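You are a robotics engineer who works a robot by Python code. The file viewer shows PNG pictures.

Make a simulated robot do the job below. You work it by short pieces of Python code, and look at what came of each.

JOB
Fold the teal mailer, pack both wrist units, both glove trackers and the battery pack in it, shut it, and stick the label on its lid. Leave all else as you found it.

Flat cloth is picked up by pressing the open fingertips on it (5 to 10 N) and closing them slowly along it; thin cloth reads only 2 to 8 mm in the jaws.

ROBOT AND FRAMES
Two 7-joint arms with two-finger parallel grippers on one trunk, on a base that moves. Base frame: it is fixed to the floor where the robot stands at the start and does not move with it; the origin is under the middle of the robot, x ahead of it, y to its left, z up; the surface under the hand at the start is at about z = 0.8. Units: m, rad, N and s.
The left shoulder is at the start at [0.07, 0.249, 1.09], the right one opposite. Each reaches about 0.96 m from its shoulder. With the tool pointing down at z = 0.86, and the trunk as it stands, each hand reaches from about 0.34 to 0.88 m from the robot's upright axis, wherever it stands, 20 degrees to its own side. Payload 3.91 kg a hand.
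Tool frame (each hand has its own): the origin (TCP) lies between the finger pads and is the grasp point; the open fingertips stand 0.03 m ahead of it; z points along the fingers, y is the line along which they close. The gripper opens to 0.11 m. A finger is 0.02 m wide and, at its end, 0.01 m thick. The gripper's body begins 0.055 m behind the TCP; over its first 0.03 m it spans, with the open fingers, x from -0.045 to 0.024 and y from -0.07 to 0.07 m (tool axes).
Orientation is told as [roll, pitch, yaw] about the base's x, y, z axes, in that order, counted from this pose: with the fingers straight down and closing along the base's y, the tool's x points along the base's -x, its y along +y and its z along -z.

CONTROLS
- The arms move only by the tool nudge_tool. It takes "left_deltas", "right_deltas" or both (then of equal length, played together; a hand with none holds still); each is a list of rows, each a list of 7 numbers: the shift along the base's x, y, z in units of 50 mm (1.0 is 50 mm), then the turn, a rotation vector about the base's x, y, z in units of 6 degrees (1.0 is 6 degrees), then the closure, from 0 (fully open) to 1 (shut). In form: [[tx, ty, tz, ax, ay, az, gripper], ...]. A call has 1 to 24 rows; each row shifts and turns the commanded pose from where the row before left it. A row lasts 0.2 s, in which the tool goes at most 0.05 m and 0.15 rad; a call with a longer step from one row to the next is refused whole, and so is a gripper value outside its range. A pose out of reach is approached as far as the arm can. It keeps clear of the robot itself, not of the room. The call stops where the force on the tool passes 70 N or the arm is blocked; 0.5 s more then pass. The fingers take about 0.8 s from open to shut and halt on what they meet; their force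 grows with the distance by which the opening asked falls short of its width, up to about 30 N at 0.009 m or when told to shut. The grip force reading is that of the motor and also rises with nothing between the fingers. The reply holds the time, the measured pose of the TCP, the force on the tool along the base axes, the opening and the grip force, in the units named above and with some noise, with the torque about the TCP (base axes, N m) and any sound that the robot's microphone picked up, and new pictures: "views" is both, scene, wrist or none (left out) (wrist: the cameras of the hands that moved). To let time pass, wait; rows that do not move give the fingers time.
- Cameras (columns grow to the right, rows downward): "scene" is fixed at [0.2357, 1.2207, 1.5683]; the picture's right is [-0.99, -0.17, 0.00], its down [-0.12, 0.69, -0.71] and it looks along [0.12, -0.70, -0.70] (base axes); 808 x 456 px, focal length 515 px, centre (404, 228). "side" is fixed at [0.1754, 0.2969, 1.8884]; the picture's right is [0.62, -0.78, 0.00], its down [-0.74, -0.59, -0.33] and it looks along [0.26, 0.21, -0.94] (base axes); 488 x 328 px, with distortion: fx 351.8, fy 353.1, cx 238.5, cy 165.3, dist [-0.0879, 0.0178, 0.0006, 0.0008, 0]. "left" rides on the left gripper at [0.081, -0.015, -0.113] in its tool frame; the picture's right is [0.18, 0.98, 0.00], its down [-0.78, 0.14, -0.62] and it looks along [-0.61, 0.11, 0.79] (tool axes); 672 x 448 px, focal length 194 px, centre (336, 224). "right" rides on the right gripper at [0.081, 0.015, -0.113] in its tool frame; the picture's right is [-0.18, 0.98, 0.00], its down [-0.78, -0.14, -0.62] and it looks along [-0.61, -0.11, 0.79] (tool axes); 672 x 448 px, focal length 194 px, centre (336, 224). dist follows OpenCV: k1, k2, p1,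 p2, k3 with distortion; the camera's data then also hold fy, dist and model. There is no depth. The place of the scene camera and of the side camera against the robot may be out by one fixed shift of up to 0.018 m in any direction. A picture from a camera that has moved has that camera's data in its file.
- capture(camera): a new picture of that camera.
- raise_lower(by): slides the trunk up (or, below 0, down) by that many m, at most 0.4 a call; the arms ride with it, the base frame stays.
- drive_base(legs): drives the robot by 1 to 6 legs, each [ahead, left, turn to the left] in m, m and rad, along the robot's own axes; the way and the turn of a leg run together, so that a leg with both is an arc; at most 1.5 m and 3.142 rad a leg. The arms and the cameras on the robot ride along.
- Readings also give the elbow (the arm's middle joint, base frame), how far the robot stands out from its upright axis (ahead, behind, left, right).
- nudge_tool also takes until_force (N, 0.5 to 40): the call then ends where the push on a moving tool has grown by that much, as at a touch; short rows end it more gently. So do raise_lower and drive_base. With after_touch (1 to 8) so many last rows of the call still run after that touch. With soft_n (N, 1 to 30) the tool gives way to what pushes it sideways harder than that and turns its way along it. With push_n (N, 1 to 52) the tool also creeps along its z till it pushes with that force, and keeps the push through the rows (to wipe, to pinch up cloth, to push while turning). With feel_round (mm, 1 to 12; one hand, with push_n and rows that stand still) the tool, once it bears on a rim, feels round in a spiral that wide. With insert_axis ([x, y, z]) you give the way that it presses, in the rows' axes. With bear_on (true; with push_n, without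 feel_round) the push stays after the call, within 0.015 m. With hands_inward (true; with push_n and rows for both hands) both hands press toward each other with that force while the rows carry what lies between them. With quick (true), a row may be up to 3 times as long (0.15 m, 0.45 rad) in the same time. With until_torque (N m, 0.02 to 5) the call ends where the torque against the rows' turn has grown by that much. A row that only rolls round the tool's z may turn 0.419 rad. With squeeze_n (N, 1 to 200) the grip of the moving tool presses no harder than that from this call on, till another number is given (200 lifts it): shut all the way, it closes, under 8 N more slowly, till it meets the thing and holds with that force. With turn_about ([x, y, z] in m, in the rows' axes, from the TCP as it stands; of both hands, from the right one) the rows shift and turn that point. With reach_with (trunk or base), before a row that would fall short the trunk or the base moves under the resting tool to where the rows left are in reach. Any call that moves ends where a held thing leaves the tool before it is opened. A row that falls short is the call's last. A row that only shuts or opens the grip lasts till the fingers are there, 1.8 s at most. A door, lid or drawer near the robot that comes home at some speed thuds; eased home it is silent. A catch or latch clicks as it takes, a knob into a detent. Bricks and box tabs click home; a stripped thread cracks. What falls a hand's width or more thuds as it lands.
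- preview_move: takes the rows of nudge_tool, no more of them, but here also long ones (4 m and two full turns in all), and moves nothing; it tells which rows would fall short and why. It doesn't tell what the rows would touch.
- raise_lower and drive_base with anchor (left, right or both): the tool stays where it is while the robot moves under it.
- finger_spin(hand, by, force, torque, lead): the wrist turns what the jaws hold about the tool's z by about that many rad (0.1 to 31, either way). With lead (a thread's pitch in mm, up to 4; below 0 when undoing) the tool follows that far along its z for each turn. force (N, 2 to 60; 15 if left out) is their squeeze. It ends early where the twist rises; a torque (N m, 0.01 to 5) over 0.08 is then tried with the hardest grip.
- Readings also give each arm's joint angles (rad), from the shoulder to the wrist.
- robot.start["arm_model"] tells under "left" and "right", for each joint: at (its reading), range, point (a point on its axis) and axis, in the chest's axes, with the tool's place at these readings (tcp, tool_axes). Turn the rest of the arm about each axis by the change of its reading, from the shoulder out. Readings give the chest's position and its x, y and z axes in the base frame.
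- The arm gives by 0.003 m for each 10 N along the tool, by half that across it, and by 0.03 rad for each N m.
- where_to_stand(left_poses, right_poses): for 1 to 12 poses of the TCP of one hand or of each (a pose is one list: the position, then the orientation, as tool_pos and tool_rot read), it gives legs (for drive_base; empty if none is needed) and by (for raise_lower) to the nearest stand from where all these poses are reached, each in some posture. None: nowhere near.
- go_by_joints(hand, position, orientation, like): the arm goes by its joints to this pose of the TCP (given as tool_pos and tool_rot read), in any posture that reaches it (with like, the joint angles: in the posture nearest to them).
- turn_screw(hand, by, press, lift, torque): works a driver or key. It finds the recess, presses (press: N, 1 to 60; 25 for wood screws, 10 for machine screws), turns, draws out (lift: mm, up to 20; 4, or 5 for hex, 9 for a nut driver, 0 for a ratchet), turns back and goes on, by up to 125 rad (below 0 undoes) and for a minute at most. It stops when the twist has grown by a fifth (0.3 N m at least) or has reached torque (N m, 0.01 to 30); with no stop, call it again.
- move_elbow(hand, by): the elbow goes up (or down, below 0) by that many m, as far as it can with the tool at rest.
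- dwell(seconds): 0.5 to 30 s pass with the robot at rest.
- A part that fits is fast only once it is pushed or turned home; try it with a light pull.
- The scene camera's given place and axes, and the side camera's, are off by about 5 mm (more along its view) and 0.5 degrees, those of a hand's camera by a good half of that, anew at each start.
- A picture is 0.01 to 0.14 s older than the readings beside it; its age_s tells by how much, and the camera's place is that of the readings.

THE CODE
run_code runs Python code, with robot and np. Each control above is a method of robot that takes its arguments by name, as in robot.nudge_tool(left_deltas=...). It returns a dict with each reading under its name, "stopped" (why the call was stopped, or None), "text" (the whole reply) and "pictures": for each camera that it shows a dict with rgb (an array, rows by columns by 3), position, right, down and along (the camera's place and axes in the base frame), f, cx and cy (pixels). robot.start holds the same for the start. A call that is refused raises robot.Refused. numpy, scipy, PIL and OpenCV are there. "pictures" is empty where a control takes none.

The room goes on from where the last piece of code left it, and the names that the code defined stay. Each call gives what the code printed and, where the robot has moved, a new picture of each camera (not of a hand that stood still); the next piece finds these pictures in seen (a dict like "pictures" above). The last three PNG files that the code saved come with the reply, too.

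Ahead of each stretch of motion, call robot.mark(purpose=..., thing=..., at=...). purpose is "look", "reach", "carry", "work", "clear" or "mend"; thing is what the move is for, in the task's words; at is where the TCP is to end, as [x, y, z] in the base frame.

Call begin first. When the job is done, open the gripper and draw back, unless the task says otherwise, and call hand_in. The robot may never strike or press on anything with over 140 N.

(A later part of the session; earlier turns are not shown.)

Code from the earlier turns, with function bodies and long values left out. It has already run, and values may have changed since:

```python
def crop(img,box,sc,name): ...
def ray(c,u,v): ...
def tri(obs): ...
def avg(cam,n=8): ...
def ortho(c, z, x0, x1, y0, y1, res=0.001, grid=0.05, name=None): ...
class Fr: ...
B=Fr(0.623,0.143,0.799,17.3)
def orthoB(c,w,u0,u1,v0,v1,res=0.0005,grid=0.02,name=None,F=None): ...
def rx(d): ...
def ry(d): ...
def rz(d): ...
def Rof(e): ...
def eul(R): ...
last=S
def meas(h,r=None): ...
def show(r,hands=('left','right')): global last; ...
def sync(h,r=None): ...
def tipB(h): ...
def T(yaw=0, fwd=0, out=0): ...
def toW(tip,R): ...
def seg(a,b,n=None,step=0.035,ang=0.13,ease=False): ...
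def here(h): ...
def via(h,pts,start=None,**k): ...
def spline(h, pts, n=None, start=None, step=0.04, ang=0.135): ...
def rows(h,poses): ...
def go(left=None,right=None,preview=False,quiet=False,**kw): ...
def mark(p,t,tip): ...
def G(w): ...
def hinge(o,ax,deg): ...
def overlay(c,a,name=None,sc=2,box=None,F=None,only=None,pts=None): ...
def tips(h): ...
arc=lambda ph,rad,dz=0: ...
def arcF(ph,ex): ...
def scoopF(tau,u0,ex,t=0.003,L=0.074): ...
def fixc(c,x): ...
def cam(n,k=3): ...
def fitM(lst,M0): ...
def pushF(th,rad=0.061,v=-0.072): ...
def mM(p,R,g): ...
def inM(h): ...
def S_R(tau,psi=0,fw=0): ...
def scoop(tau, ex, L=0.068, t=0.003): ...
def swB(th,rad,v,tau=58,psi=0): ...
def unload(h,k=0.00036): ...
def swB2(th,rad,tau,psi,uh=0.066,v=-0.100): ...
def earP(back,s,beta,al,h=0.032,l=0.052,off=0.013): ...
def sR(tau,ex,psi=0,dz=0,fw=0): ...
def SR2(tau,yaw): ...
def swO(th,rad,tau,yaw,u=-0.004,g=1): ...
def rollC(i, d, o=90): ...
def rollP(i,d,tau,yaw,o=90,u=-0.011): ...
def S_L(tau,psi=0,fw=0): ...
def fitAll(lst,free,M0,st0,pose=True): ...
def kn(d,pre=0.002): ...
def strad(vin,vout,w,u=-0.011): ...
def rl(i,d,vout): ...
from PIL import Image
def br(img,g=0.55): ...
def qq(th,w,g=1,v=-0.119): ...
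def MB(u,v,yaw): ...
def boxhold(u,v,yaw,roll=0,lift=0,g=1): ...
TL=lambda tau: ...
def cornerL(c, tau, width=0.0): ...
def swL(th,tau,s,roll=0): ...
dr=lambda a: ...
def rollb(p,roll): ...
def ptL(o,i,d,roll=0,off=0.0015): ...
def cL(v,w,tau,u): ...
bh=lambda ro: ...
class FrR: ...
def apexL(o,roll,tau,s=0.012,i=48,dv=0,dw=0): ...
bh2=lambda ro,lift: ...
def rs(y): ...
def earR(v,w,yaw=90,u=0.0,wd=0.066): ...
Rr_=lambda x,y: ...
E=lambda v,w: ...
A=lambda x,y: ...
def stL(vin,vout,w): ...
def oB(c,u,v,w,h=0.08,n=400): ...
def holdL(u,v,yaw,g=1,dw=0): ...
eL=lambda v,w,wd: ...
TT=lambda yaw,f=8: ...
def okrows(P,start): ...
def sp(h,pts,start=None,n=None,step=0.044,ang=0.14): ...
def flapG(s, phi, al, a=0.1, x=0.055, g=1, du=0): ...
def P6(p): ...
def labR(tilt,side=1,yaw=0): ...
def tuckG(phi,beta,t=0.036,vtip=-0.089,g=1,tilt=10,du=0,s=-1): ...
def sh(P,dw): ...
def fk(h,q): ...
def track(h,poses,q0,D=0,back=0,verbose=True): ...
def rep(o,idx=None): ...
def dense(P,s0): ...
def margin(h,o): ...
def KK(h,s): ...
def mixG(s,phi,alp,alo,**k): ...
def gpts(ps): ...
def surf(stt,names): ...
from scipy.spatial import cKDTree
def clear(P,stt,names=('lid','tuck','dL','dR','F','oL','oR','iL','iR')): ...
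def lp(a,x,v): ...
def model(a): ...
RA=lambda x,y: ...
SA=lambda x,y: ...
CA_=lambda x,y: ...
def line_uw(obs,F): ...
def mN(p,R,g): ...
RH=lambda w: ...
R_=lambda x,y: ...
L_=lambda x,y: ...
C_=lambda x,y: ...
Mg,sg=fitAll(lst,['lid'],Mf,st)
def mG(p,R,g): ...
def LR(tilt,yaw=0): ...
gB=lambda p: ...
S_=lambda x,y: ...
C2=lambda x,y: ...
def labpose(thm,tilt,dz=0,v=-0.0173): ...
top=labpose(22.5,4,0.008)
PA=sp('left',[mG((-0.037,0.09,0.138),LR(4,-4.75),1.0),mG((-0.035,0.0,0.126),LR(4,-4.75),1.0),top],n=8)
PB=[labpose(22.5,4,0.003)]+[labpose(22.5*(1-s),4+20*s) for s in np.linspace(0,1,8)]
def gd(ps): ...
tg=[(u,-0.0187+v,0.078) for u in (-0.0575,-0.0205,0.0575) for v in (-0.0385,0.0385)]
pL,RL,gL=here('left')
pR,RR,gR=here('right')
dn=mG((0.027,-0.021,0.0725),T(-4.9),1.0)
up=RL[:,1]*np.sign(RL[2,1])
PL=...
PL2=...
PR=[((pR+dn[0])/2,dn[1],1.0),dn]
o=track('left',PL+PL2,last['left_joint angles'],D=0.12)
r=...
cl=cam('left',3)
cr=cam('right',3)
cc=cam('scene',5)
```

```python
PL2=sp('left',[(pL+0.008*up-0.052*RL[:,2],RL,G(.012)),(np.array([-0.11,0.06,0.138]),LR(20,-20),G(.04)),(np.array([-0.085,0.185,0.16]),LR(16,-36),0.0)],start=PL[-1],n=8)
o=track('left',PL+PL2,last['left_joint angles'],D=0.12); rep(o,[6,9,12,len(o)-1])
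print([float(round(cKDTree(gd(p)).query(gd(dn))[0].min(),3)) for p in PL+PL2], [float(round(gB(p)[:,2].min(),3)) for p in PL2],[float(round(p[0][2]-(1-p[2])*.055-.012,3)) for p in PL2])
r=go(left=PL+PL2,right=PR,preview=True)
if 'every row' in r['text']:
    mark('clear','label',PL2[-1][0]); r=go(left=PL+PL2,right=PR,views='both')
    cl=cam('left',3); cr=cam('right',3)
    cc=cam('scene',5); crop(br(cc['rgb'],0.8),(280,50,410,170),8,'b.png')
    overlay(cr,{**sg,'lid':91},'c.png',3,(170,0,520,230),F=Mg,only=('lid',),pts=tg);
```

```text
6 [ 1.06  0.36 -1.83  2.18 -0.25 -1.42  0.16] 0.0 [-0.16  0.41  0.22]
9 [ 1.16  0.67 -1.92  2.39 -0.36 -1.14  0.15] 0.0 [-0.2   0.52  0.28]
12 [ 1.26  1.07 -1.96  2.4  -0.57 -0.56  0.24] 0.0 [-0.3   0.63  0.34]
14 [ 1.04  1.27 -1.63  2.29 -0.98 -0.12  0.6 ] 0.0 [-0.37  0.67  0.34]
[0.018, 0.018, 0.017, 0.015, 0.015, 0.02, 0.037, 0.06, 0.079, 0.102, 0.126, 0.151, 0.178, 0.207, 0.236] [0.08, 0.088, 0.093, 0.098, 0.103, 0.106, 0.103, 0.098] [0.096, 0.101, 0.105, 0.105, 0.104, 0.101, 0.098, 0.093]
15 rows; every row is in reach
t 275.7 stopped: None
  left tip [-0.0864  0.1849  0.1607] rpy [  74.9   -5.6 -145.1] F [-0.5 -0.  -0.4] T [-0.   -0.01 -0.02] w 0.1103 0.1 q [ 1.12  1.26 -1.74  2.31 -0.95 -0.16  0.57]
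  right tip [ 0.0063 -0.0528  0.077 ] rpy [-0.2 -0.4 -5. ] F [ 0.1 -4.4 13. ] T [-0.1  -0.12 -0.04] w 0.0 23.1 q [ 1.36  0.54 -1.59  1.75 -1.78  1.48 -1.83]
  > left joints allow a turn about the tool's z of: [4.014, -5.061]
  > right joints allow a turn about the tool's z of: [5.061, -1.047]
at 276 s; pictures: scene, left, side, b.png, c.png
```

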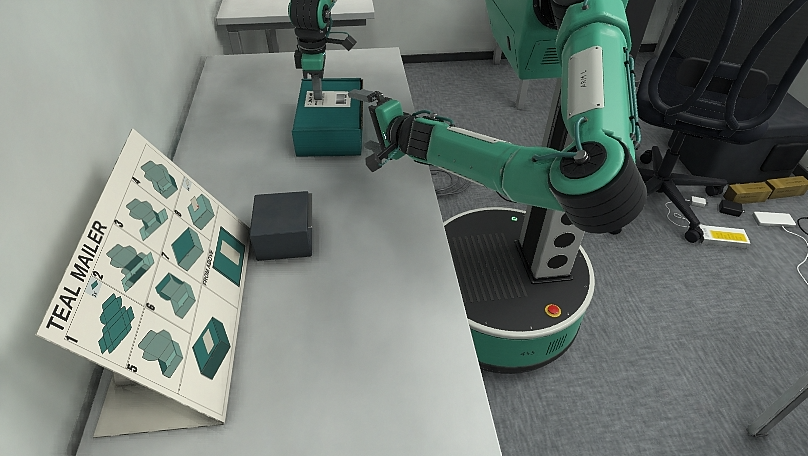

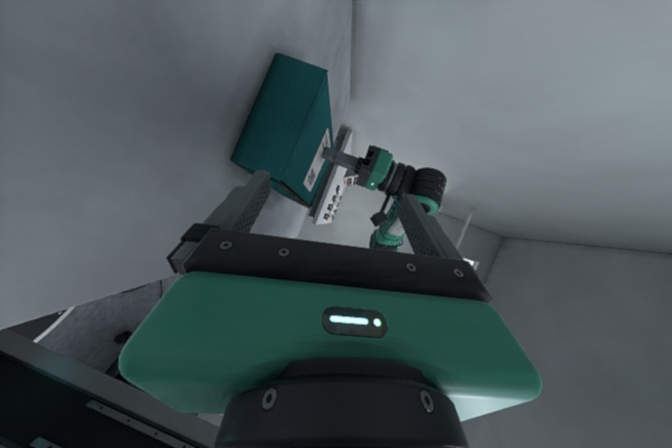

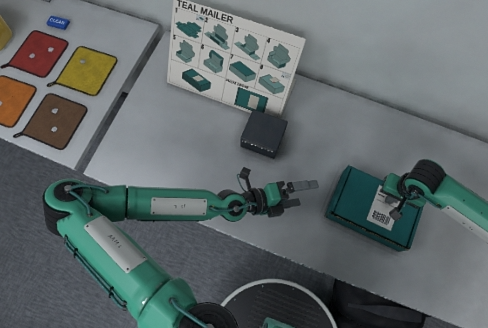

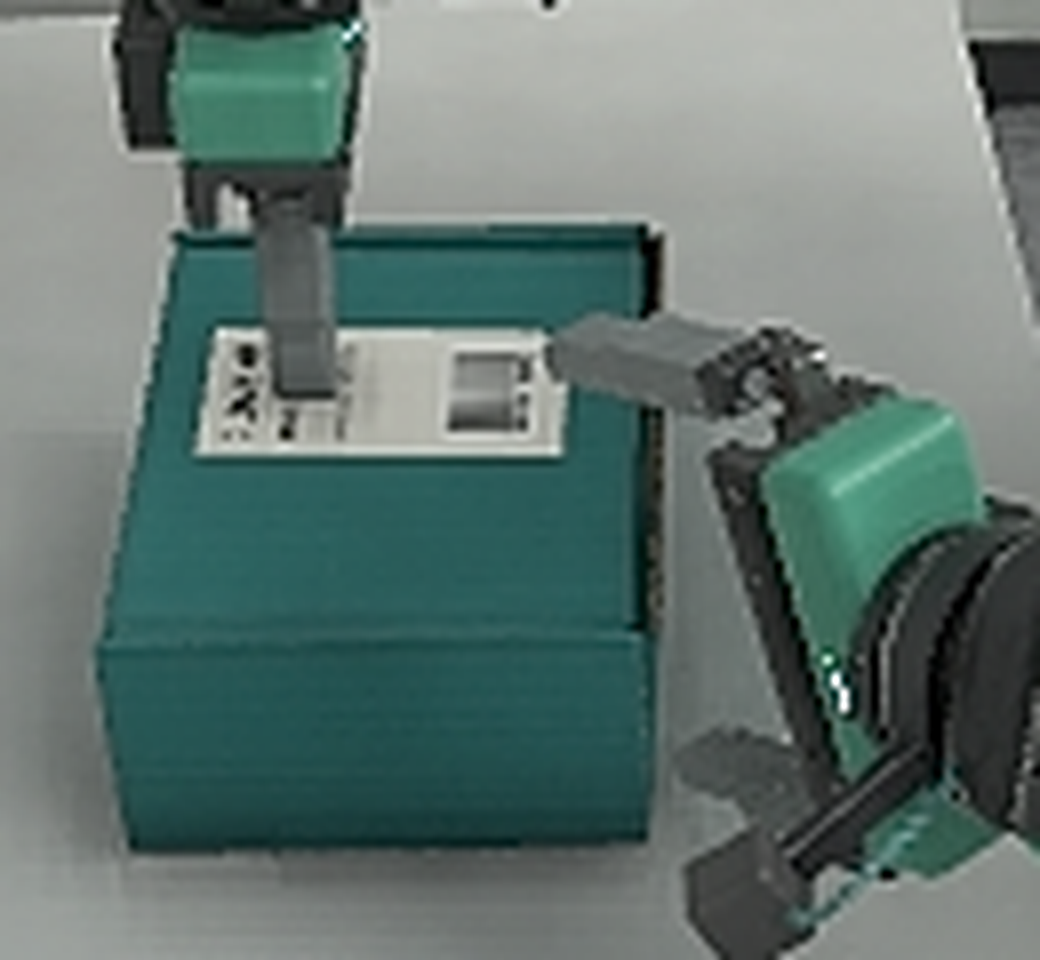

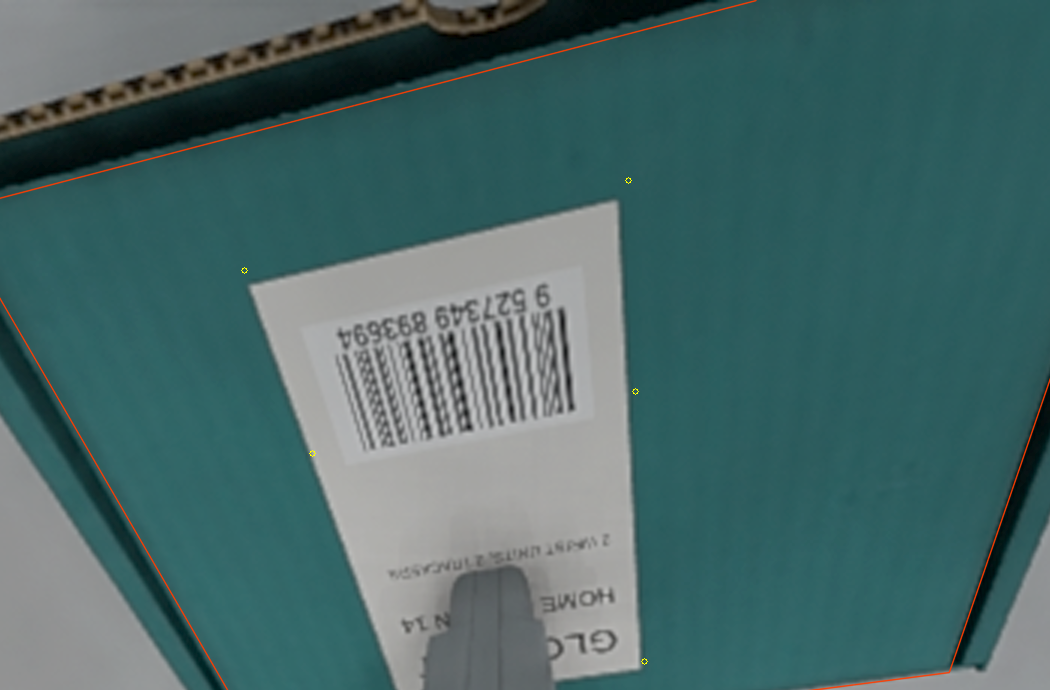

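```python
Ry=T(-4.9); g=G(0.036); vv=-0.0215
def dab(u,wc): return [mG((u,vv,0.086),Ry,g),mG((u,vv,0.077),Ry,g),mG((u,vv,wc),Ry,g),mG((u,vv,wc),Ry,g),mG((u,vv,wc),Ry,g)]
P1=[mG((0.027,-0.021,0.085),Ry,1.0),mG((0.036,vv,0.089),Ry,g)]+dab(0.044,0.0735)
P2=[mG((0.044,vv,0.086),Ry,g),mG((0.022,vv,0.09),Ry,g)]+dab(0.0,0.072)
P3=[mG((0.0,vv,0.085),Ry,g),mG((-0.022,vv,0.089),Ry,g)]+dab(-0.042,0.0695)
r=go(right=P1+P2+P3,preview=True)
if 'every row' in r['text']:
    for P in (P1,P2,P3):
        mark('work','label',P[-1][0]); r=go(right=P)
        if r['stopped']: break
cl=cam('left',3); cr=cam('right',3)
cc=cam('scene',5); crop(br(cc['rgb'],0.8),(280,50,410,170),8,'b.png')
crop(br(cl['rgb'],0.7),(210,40,400,230),6,'a.png')
```

```text
21 rows; every row is in reach
t 277.2 stopped: None
  right tip [ 0.0223 -0.0522  0.0776] rpy [-0.1 -0.1 -5. ] F [-1.2 -1.4  9.6] T [-0.02 -0.09  0.05] w 0.0358 0.1 q [ 1.36  0.52 -1.58  1.69 -1.77  1.48 -1.87]
  > right joints allow a turn about the tool's z of: [5.061, -1.047]
t 278.8 stopped: None
  right tip [-0.0208 -0.0505  0.0764] rpy [-0.1 -0.4 -5. ] F [-0.8 -2.5 13. ] T [ 0.01 -0.1  -0.02] w 0.0355 0.1 q [ 1.35  0.56 -1.59  1.83 -1.8   1.48 -1.77]
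  > right joints allow a turn about the tool's z of: [5.061, -1.222]
t 280.3 stopped: None
  right tip [-0.0622 -0.0477  0.0753] rpy [-0.1 -0.4 -5. ] F [ 0.  -1.3 13.8] T [ 0.02 -0.12  0.02] w 0.0358 0.0 q [ 1.33  0.58 -1.6   1.95 -1.83  1.49 -1.66]
  > right joints allow a turn about the tool's z of: [4.887, -1.222]
at 280 s; pictures: scene, right, side, b.png, a.png
```

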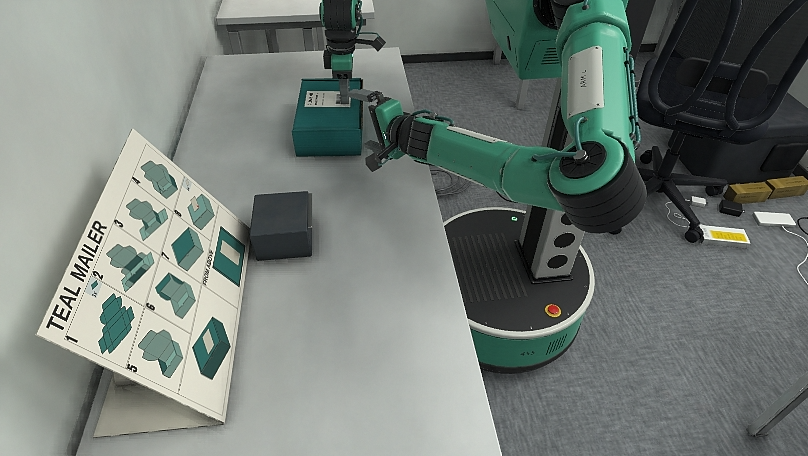

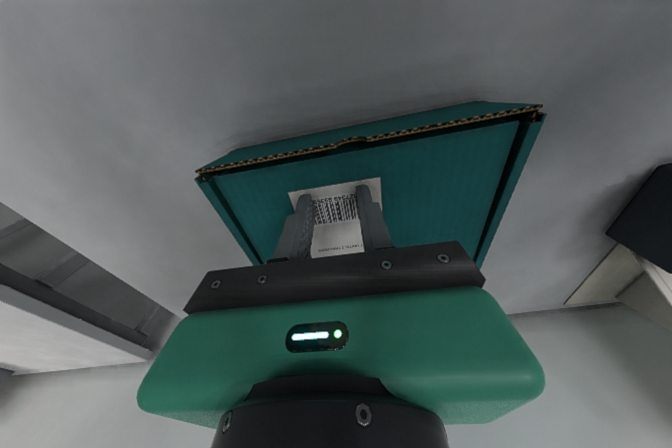

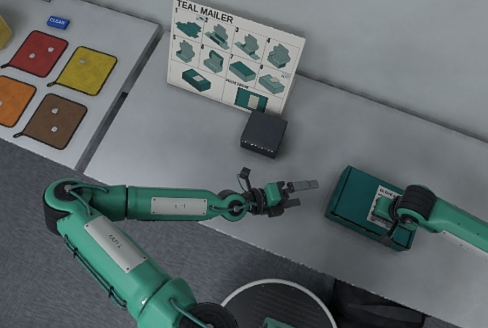

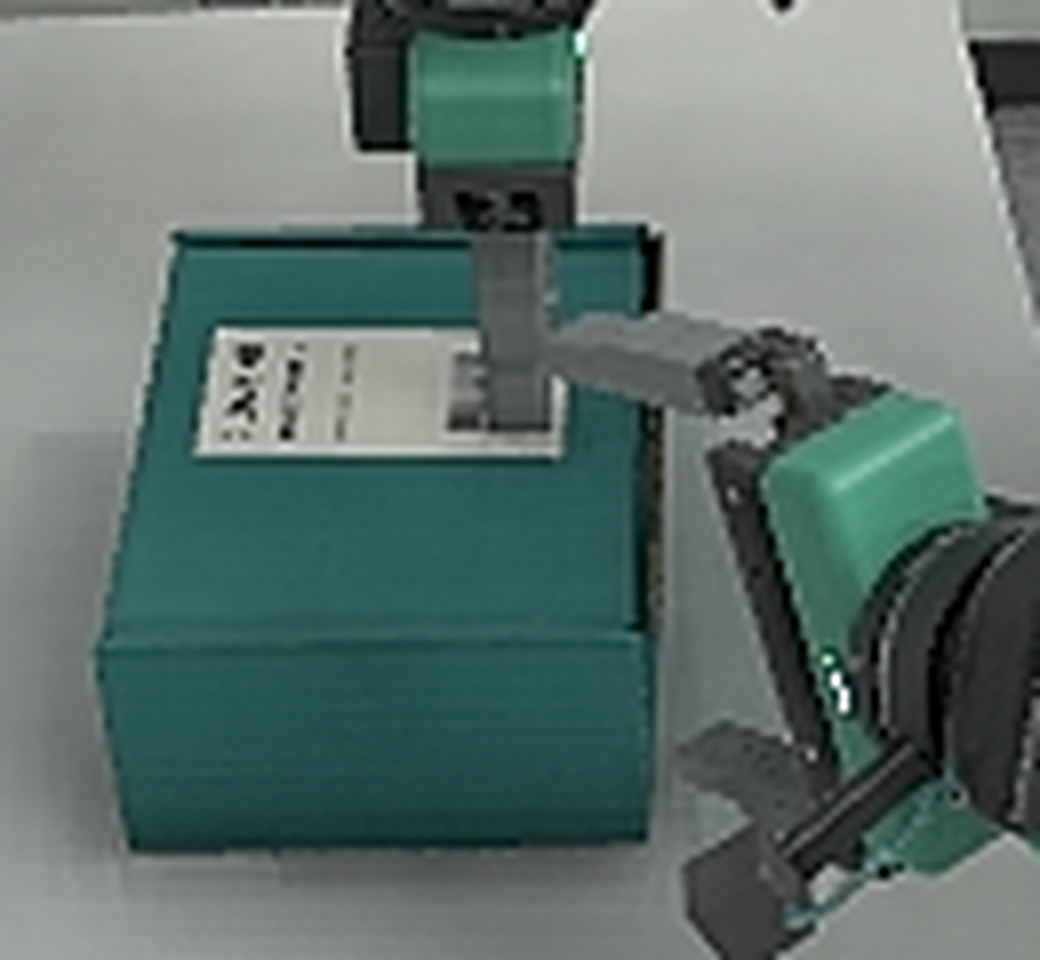

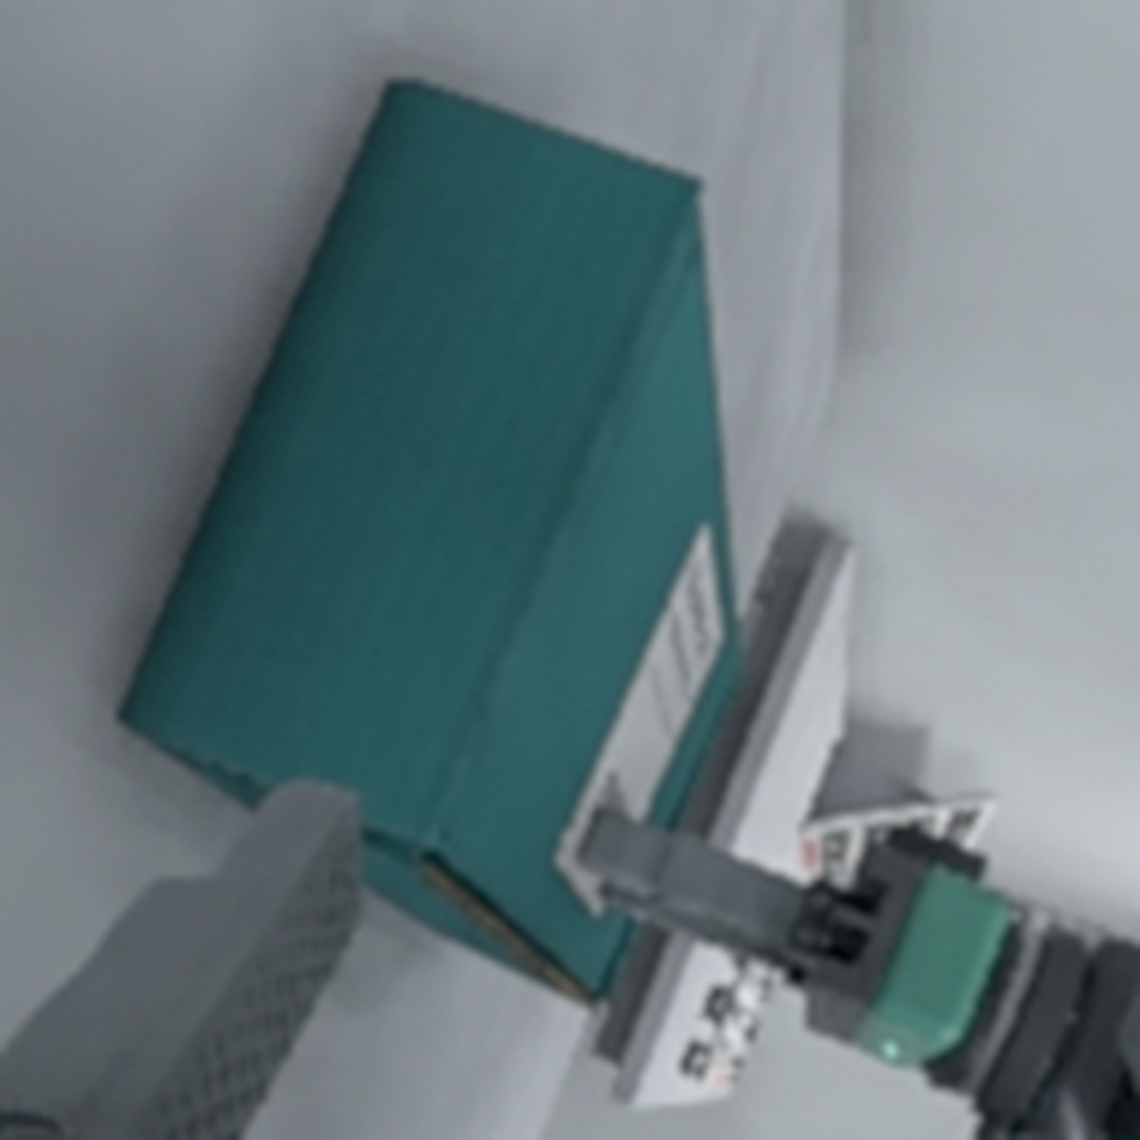

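```python
P=[mG((-0.042,vv,0.088),Ry,g)]
P+=sp('right',[mG((-0.04,-0.04,0.14),Ry,G(.07)),mG((-0.04,-0.13,0.22),Ry,0.0)],start=P[-1],n=5)
r=go(right=P,preview=True)
if 'every row' in r['text']:
    mark('clear','mailer',P[-1][0]); r=go(right=P,views='both')
    r=robot.dwell(seconds=2); show(r)
cl=cam('left',3); cr=cam('right',3); cc=cam('scene',5); cs=cam('side',5)
crop(br(cl['rgb'],0.7),(210,40,400,230),6,'a.png')
crop(br(cr['rgb'],0.7),(260,80,600,260),4,'b.png')
Image.fromarray(np.hstack([oB(cs,-0.018,-0.031,0.078,0.16,600),oB(cc,-0.018,-0.031,0.078,0.16,600)])).save('c.png')
```

```text
6 rows; every row is in reach
t 282.6 stopped: None
  right tip [-0.071  -0.1574  0.2197] rpy [ 0.   0.  -4.6] F [0.6 0.6 1.4] T [ 0.01 -0.01 -0.04] w 0.1104 0.0 q [ 1.54  0.87 -1.45  2.1  -1.54  1.66 -1.82]
  > right joints allow a turn about the tool's z of: [4.712, -1.047]
t 284.6 stopped: None
  left tip [-0.0848  0.1855  0.1597] rpy [  74.9   -5.6 -145.1] F [-0.   0.6  0.4] T [-0.01  0.04  0.01] w 0.1103 0.1 q [ 1.13  1.26 -1.74  2.31 -0.94 -0.17  0.56]
  right tip [-0.0711 -0.1573  0.2197] rpy [ 0.   0.  -4.6] F [-0.2  0.3 -0.2] T [0.   0.   0.06] w 0.1104 0.0 q [ 1.54  0.87 -1.45  2.1  -1.54  1.66 -1.82]
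at 285 s; pictures: scene, right, side, a.png, b.png, c.png
```

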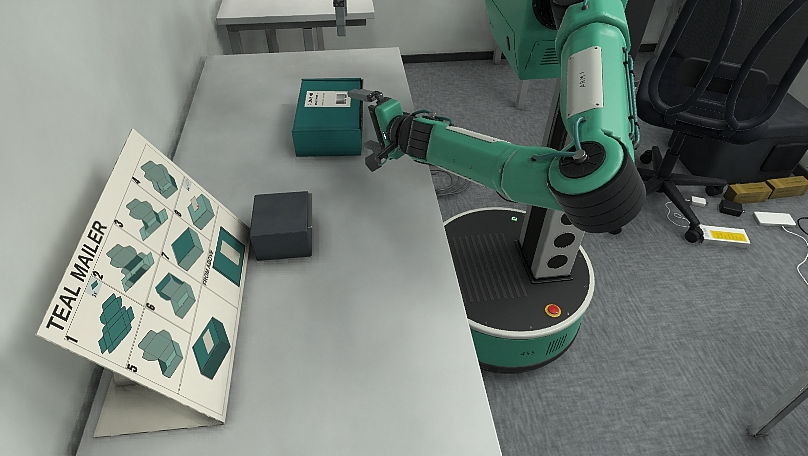

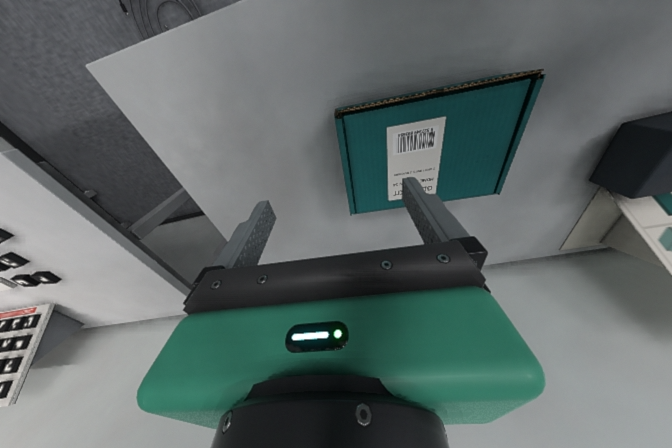

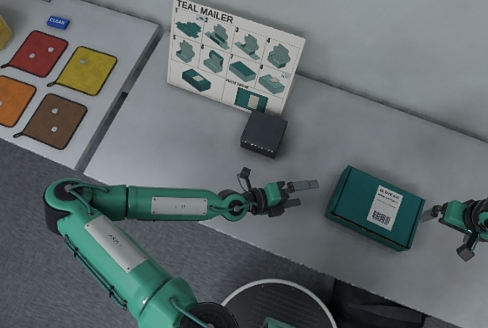

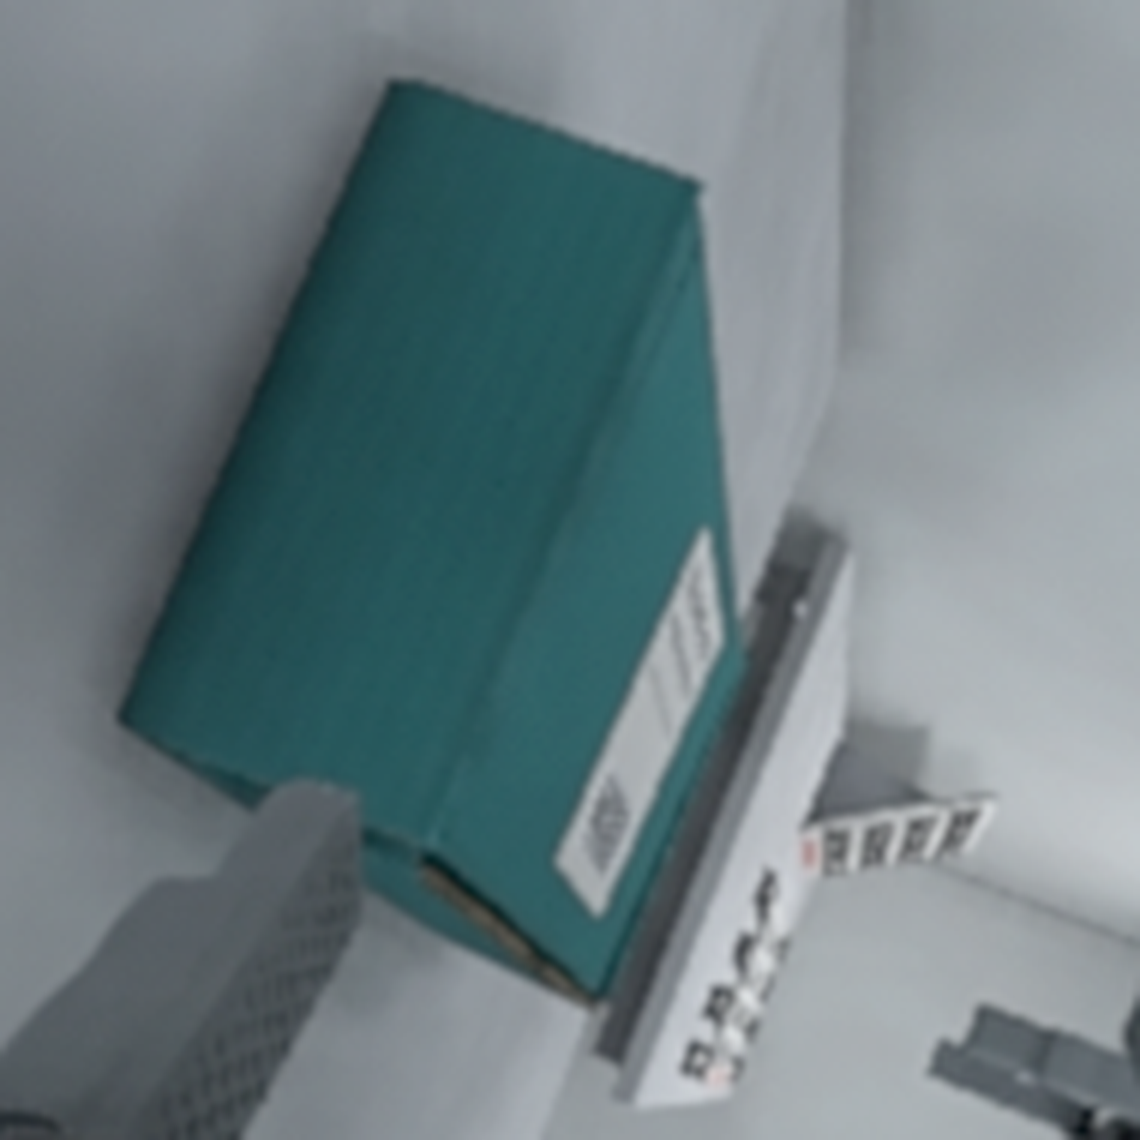

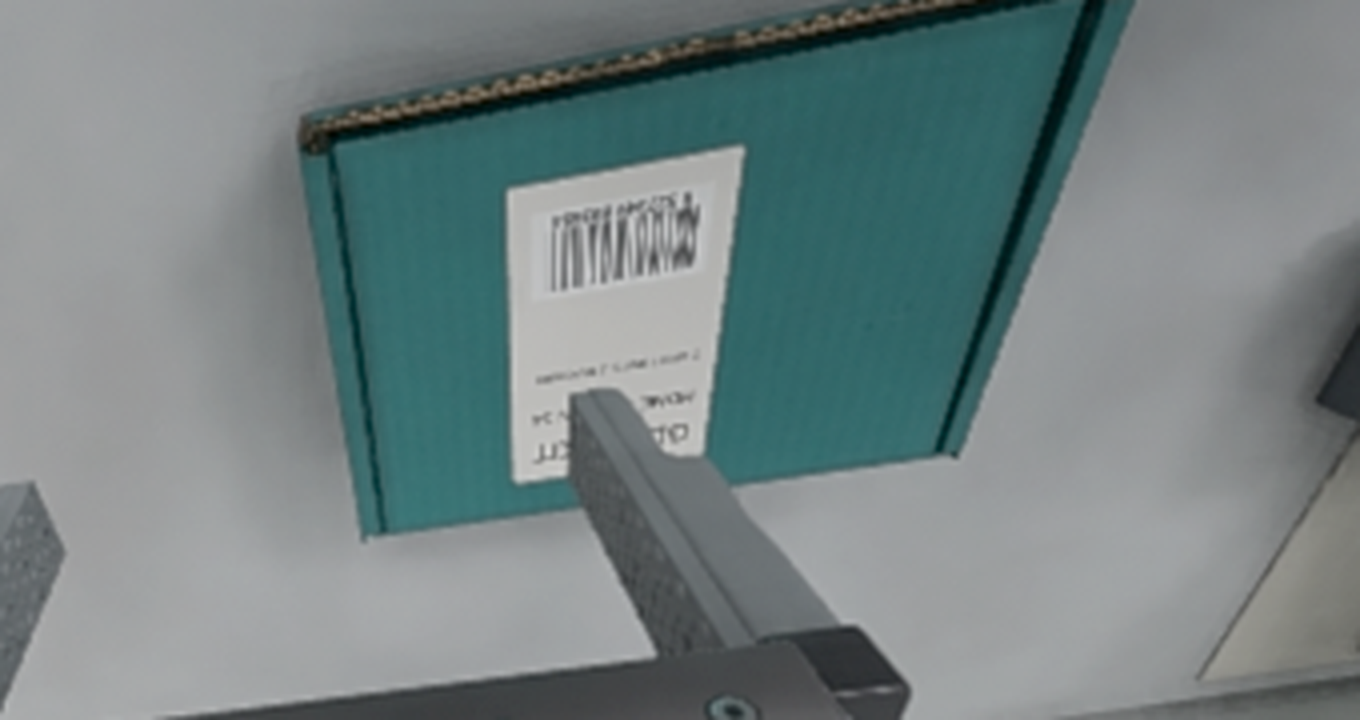

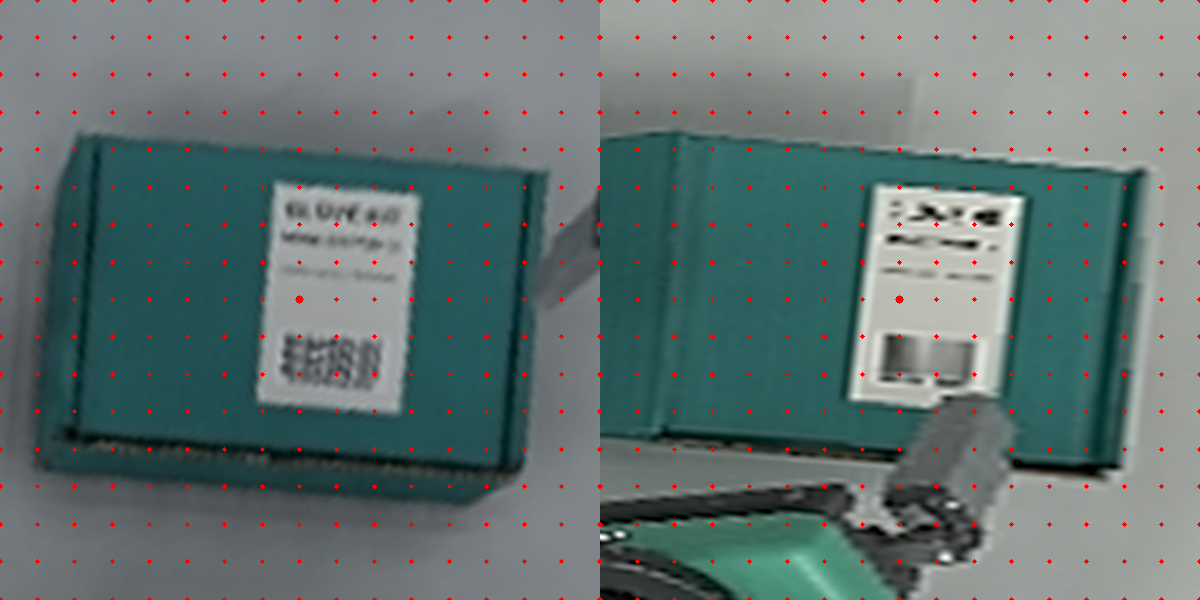

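```python
p0=robot.start['pictures']; print(list(p0))
Image.fromarray(np.vstack([p0['scene']['rgb'],cc['rgb']])).resize((1212,1368)).save('a.png')
if 'side' in p0: Image.fromarray(np.vstack([p0['side']['rgb'],cs['rgb']])).resize((976,1312)).save('b.png')
```

```text
['scene', 'right', 'left', 'side']
at 285 s; pictures: a.png, b.png
```

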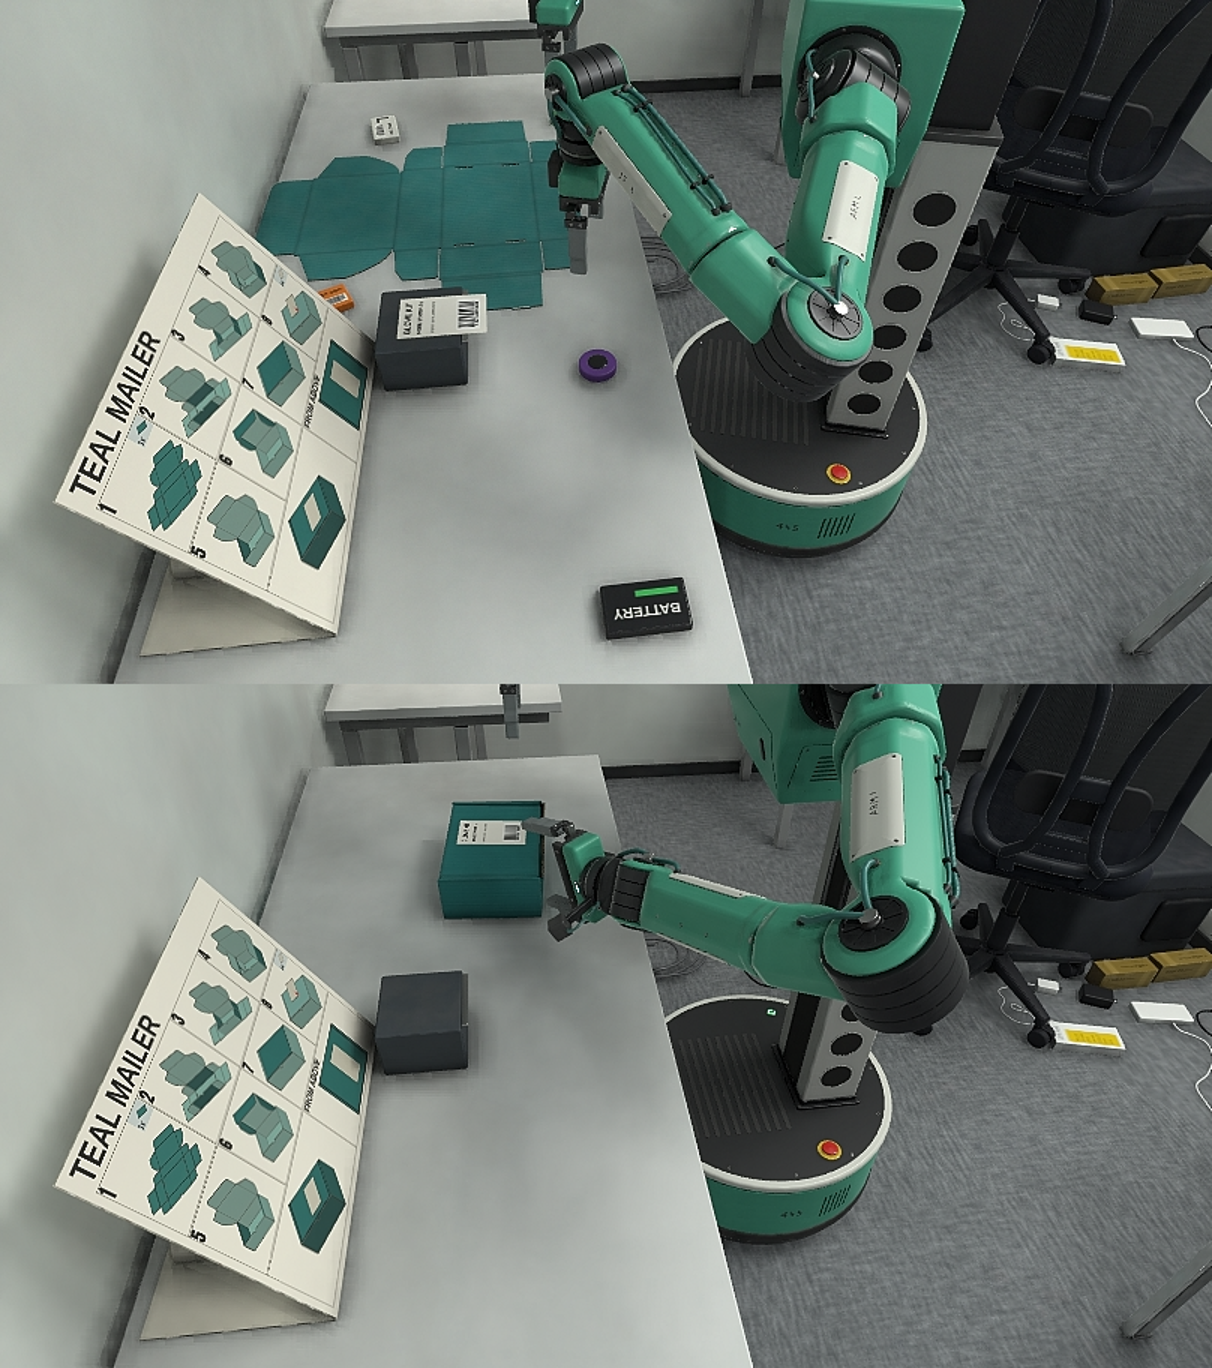

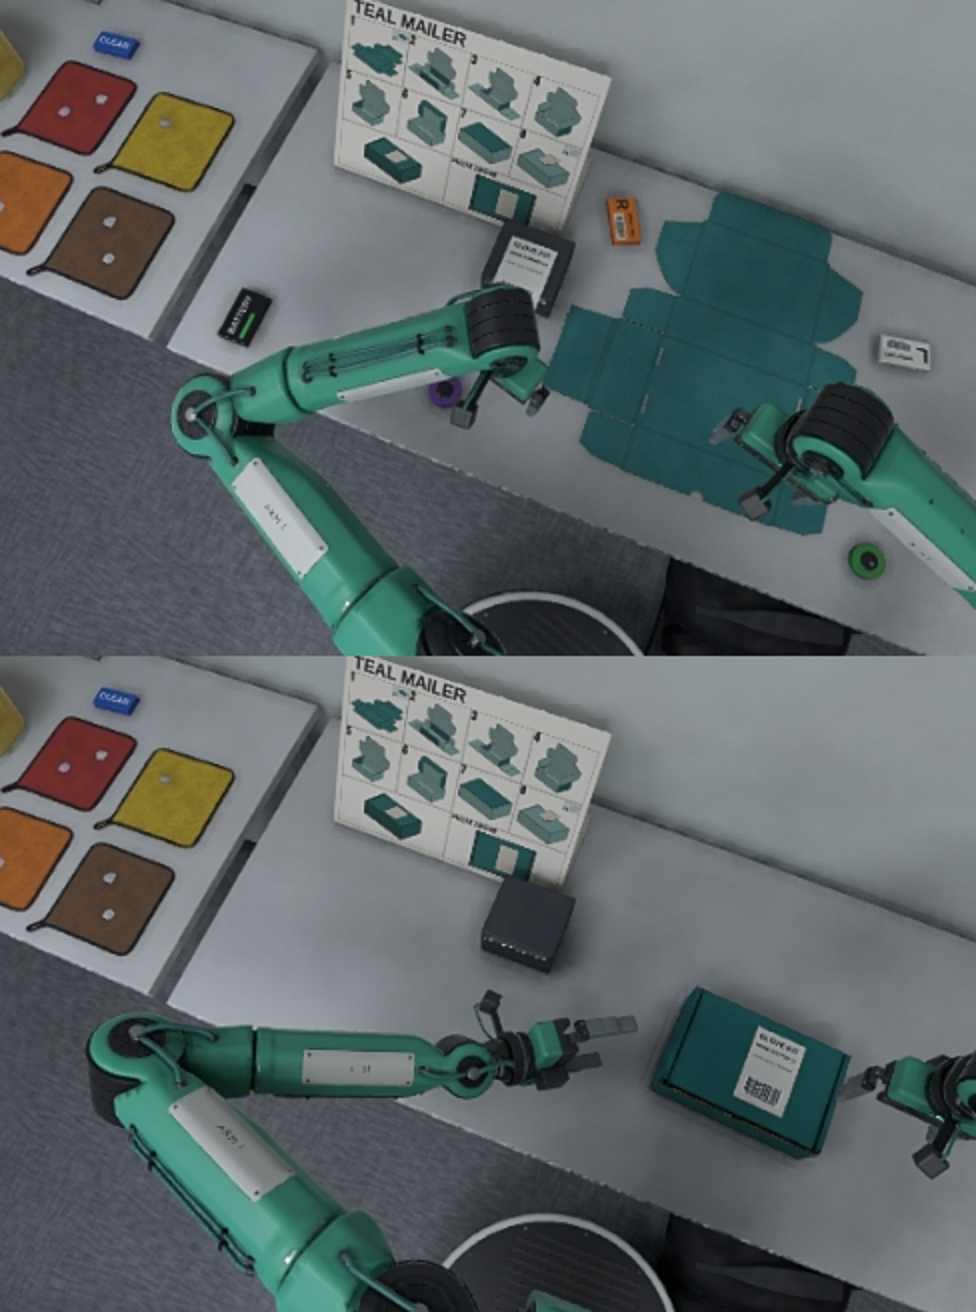

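Request:
hand_in()

```text
Handed in.
```

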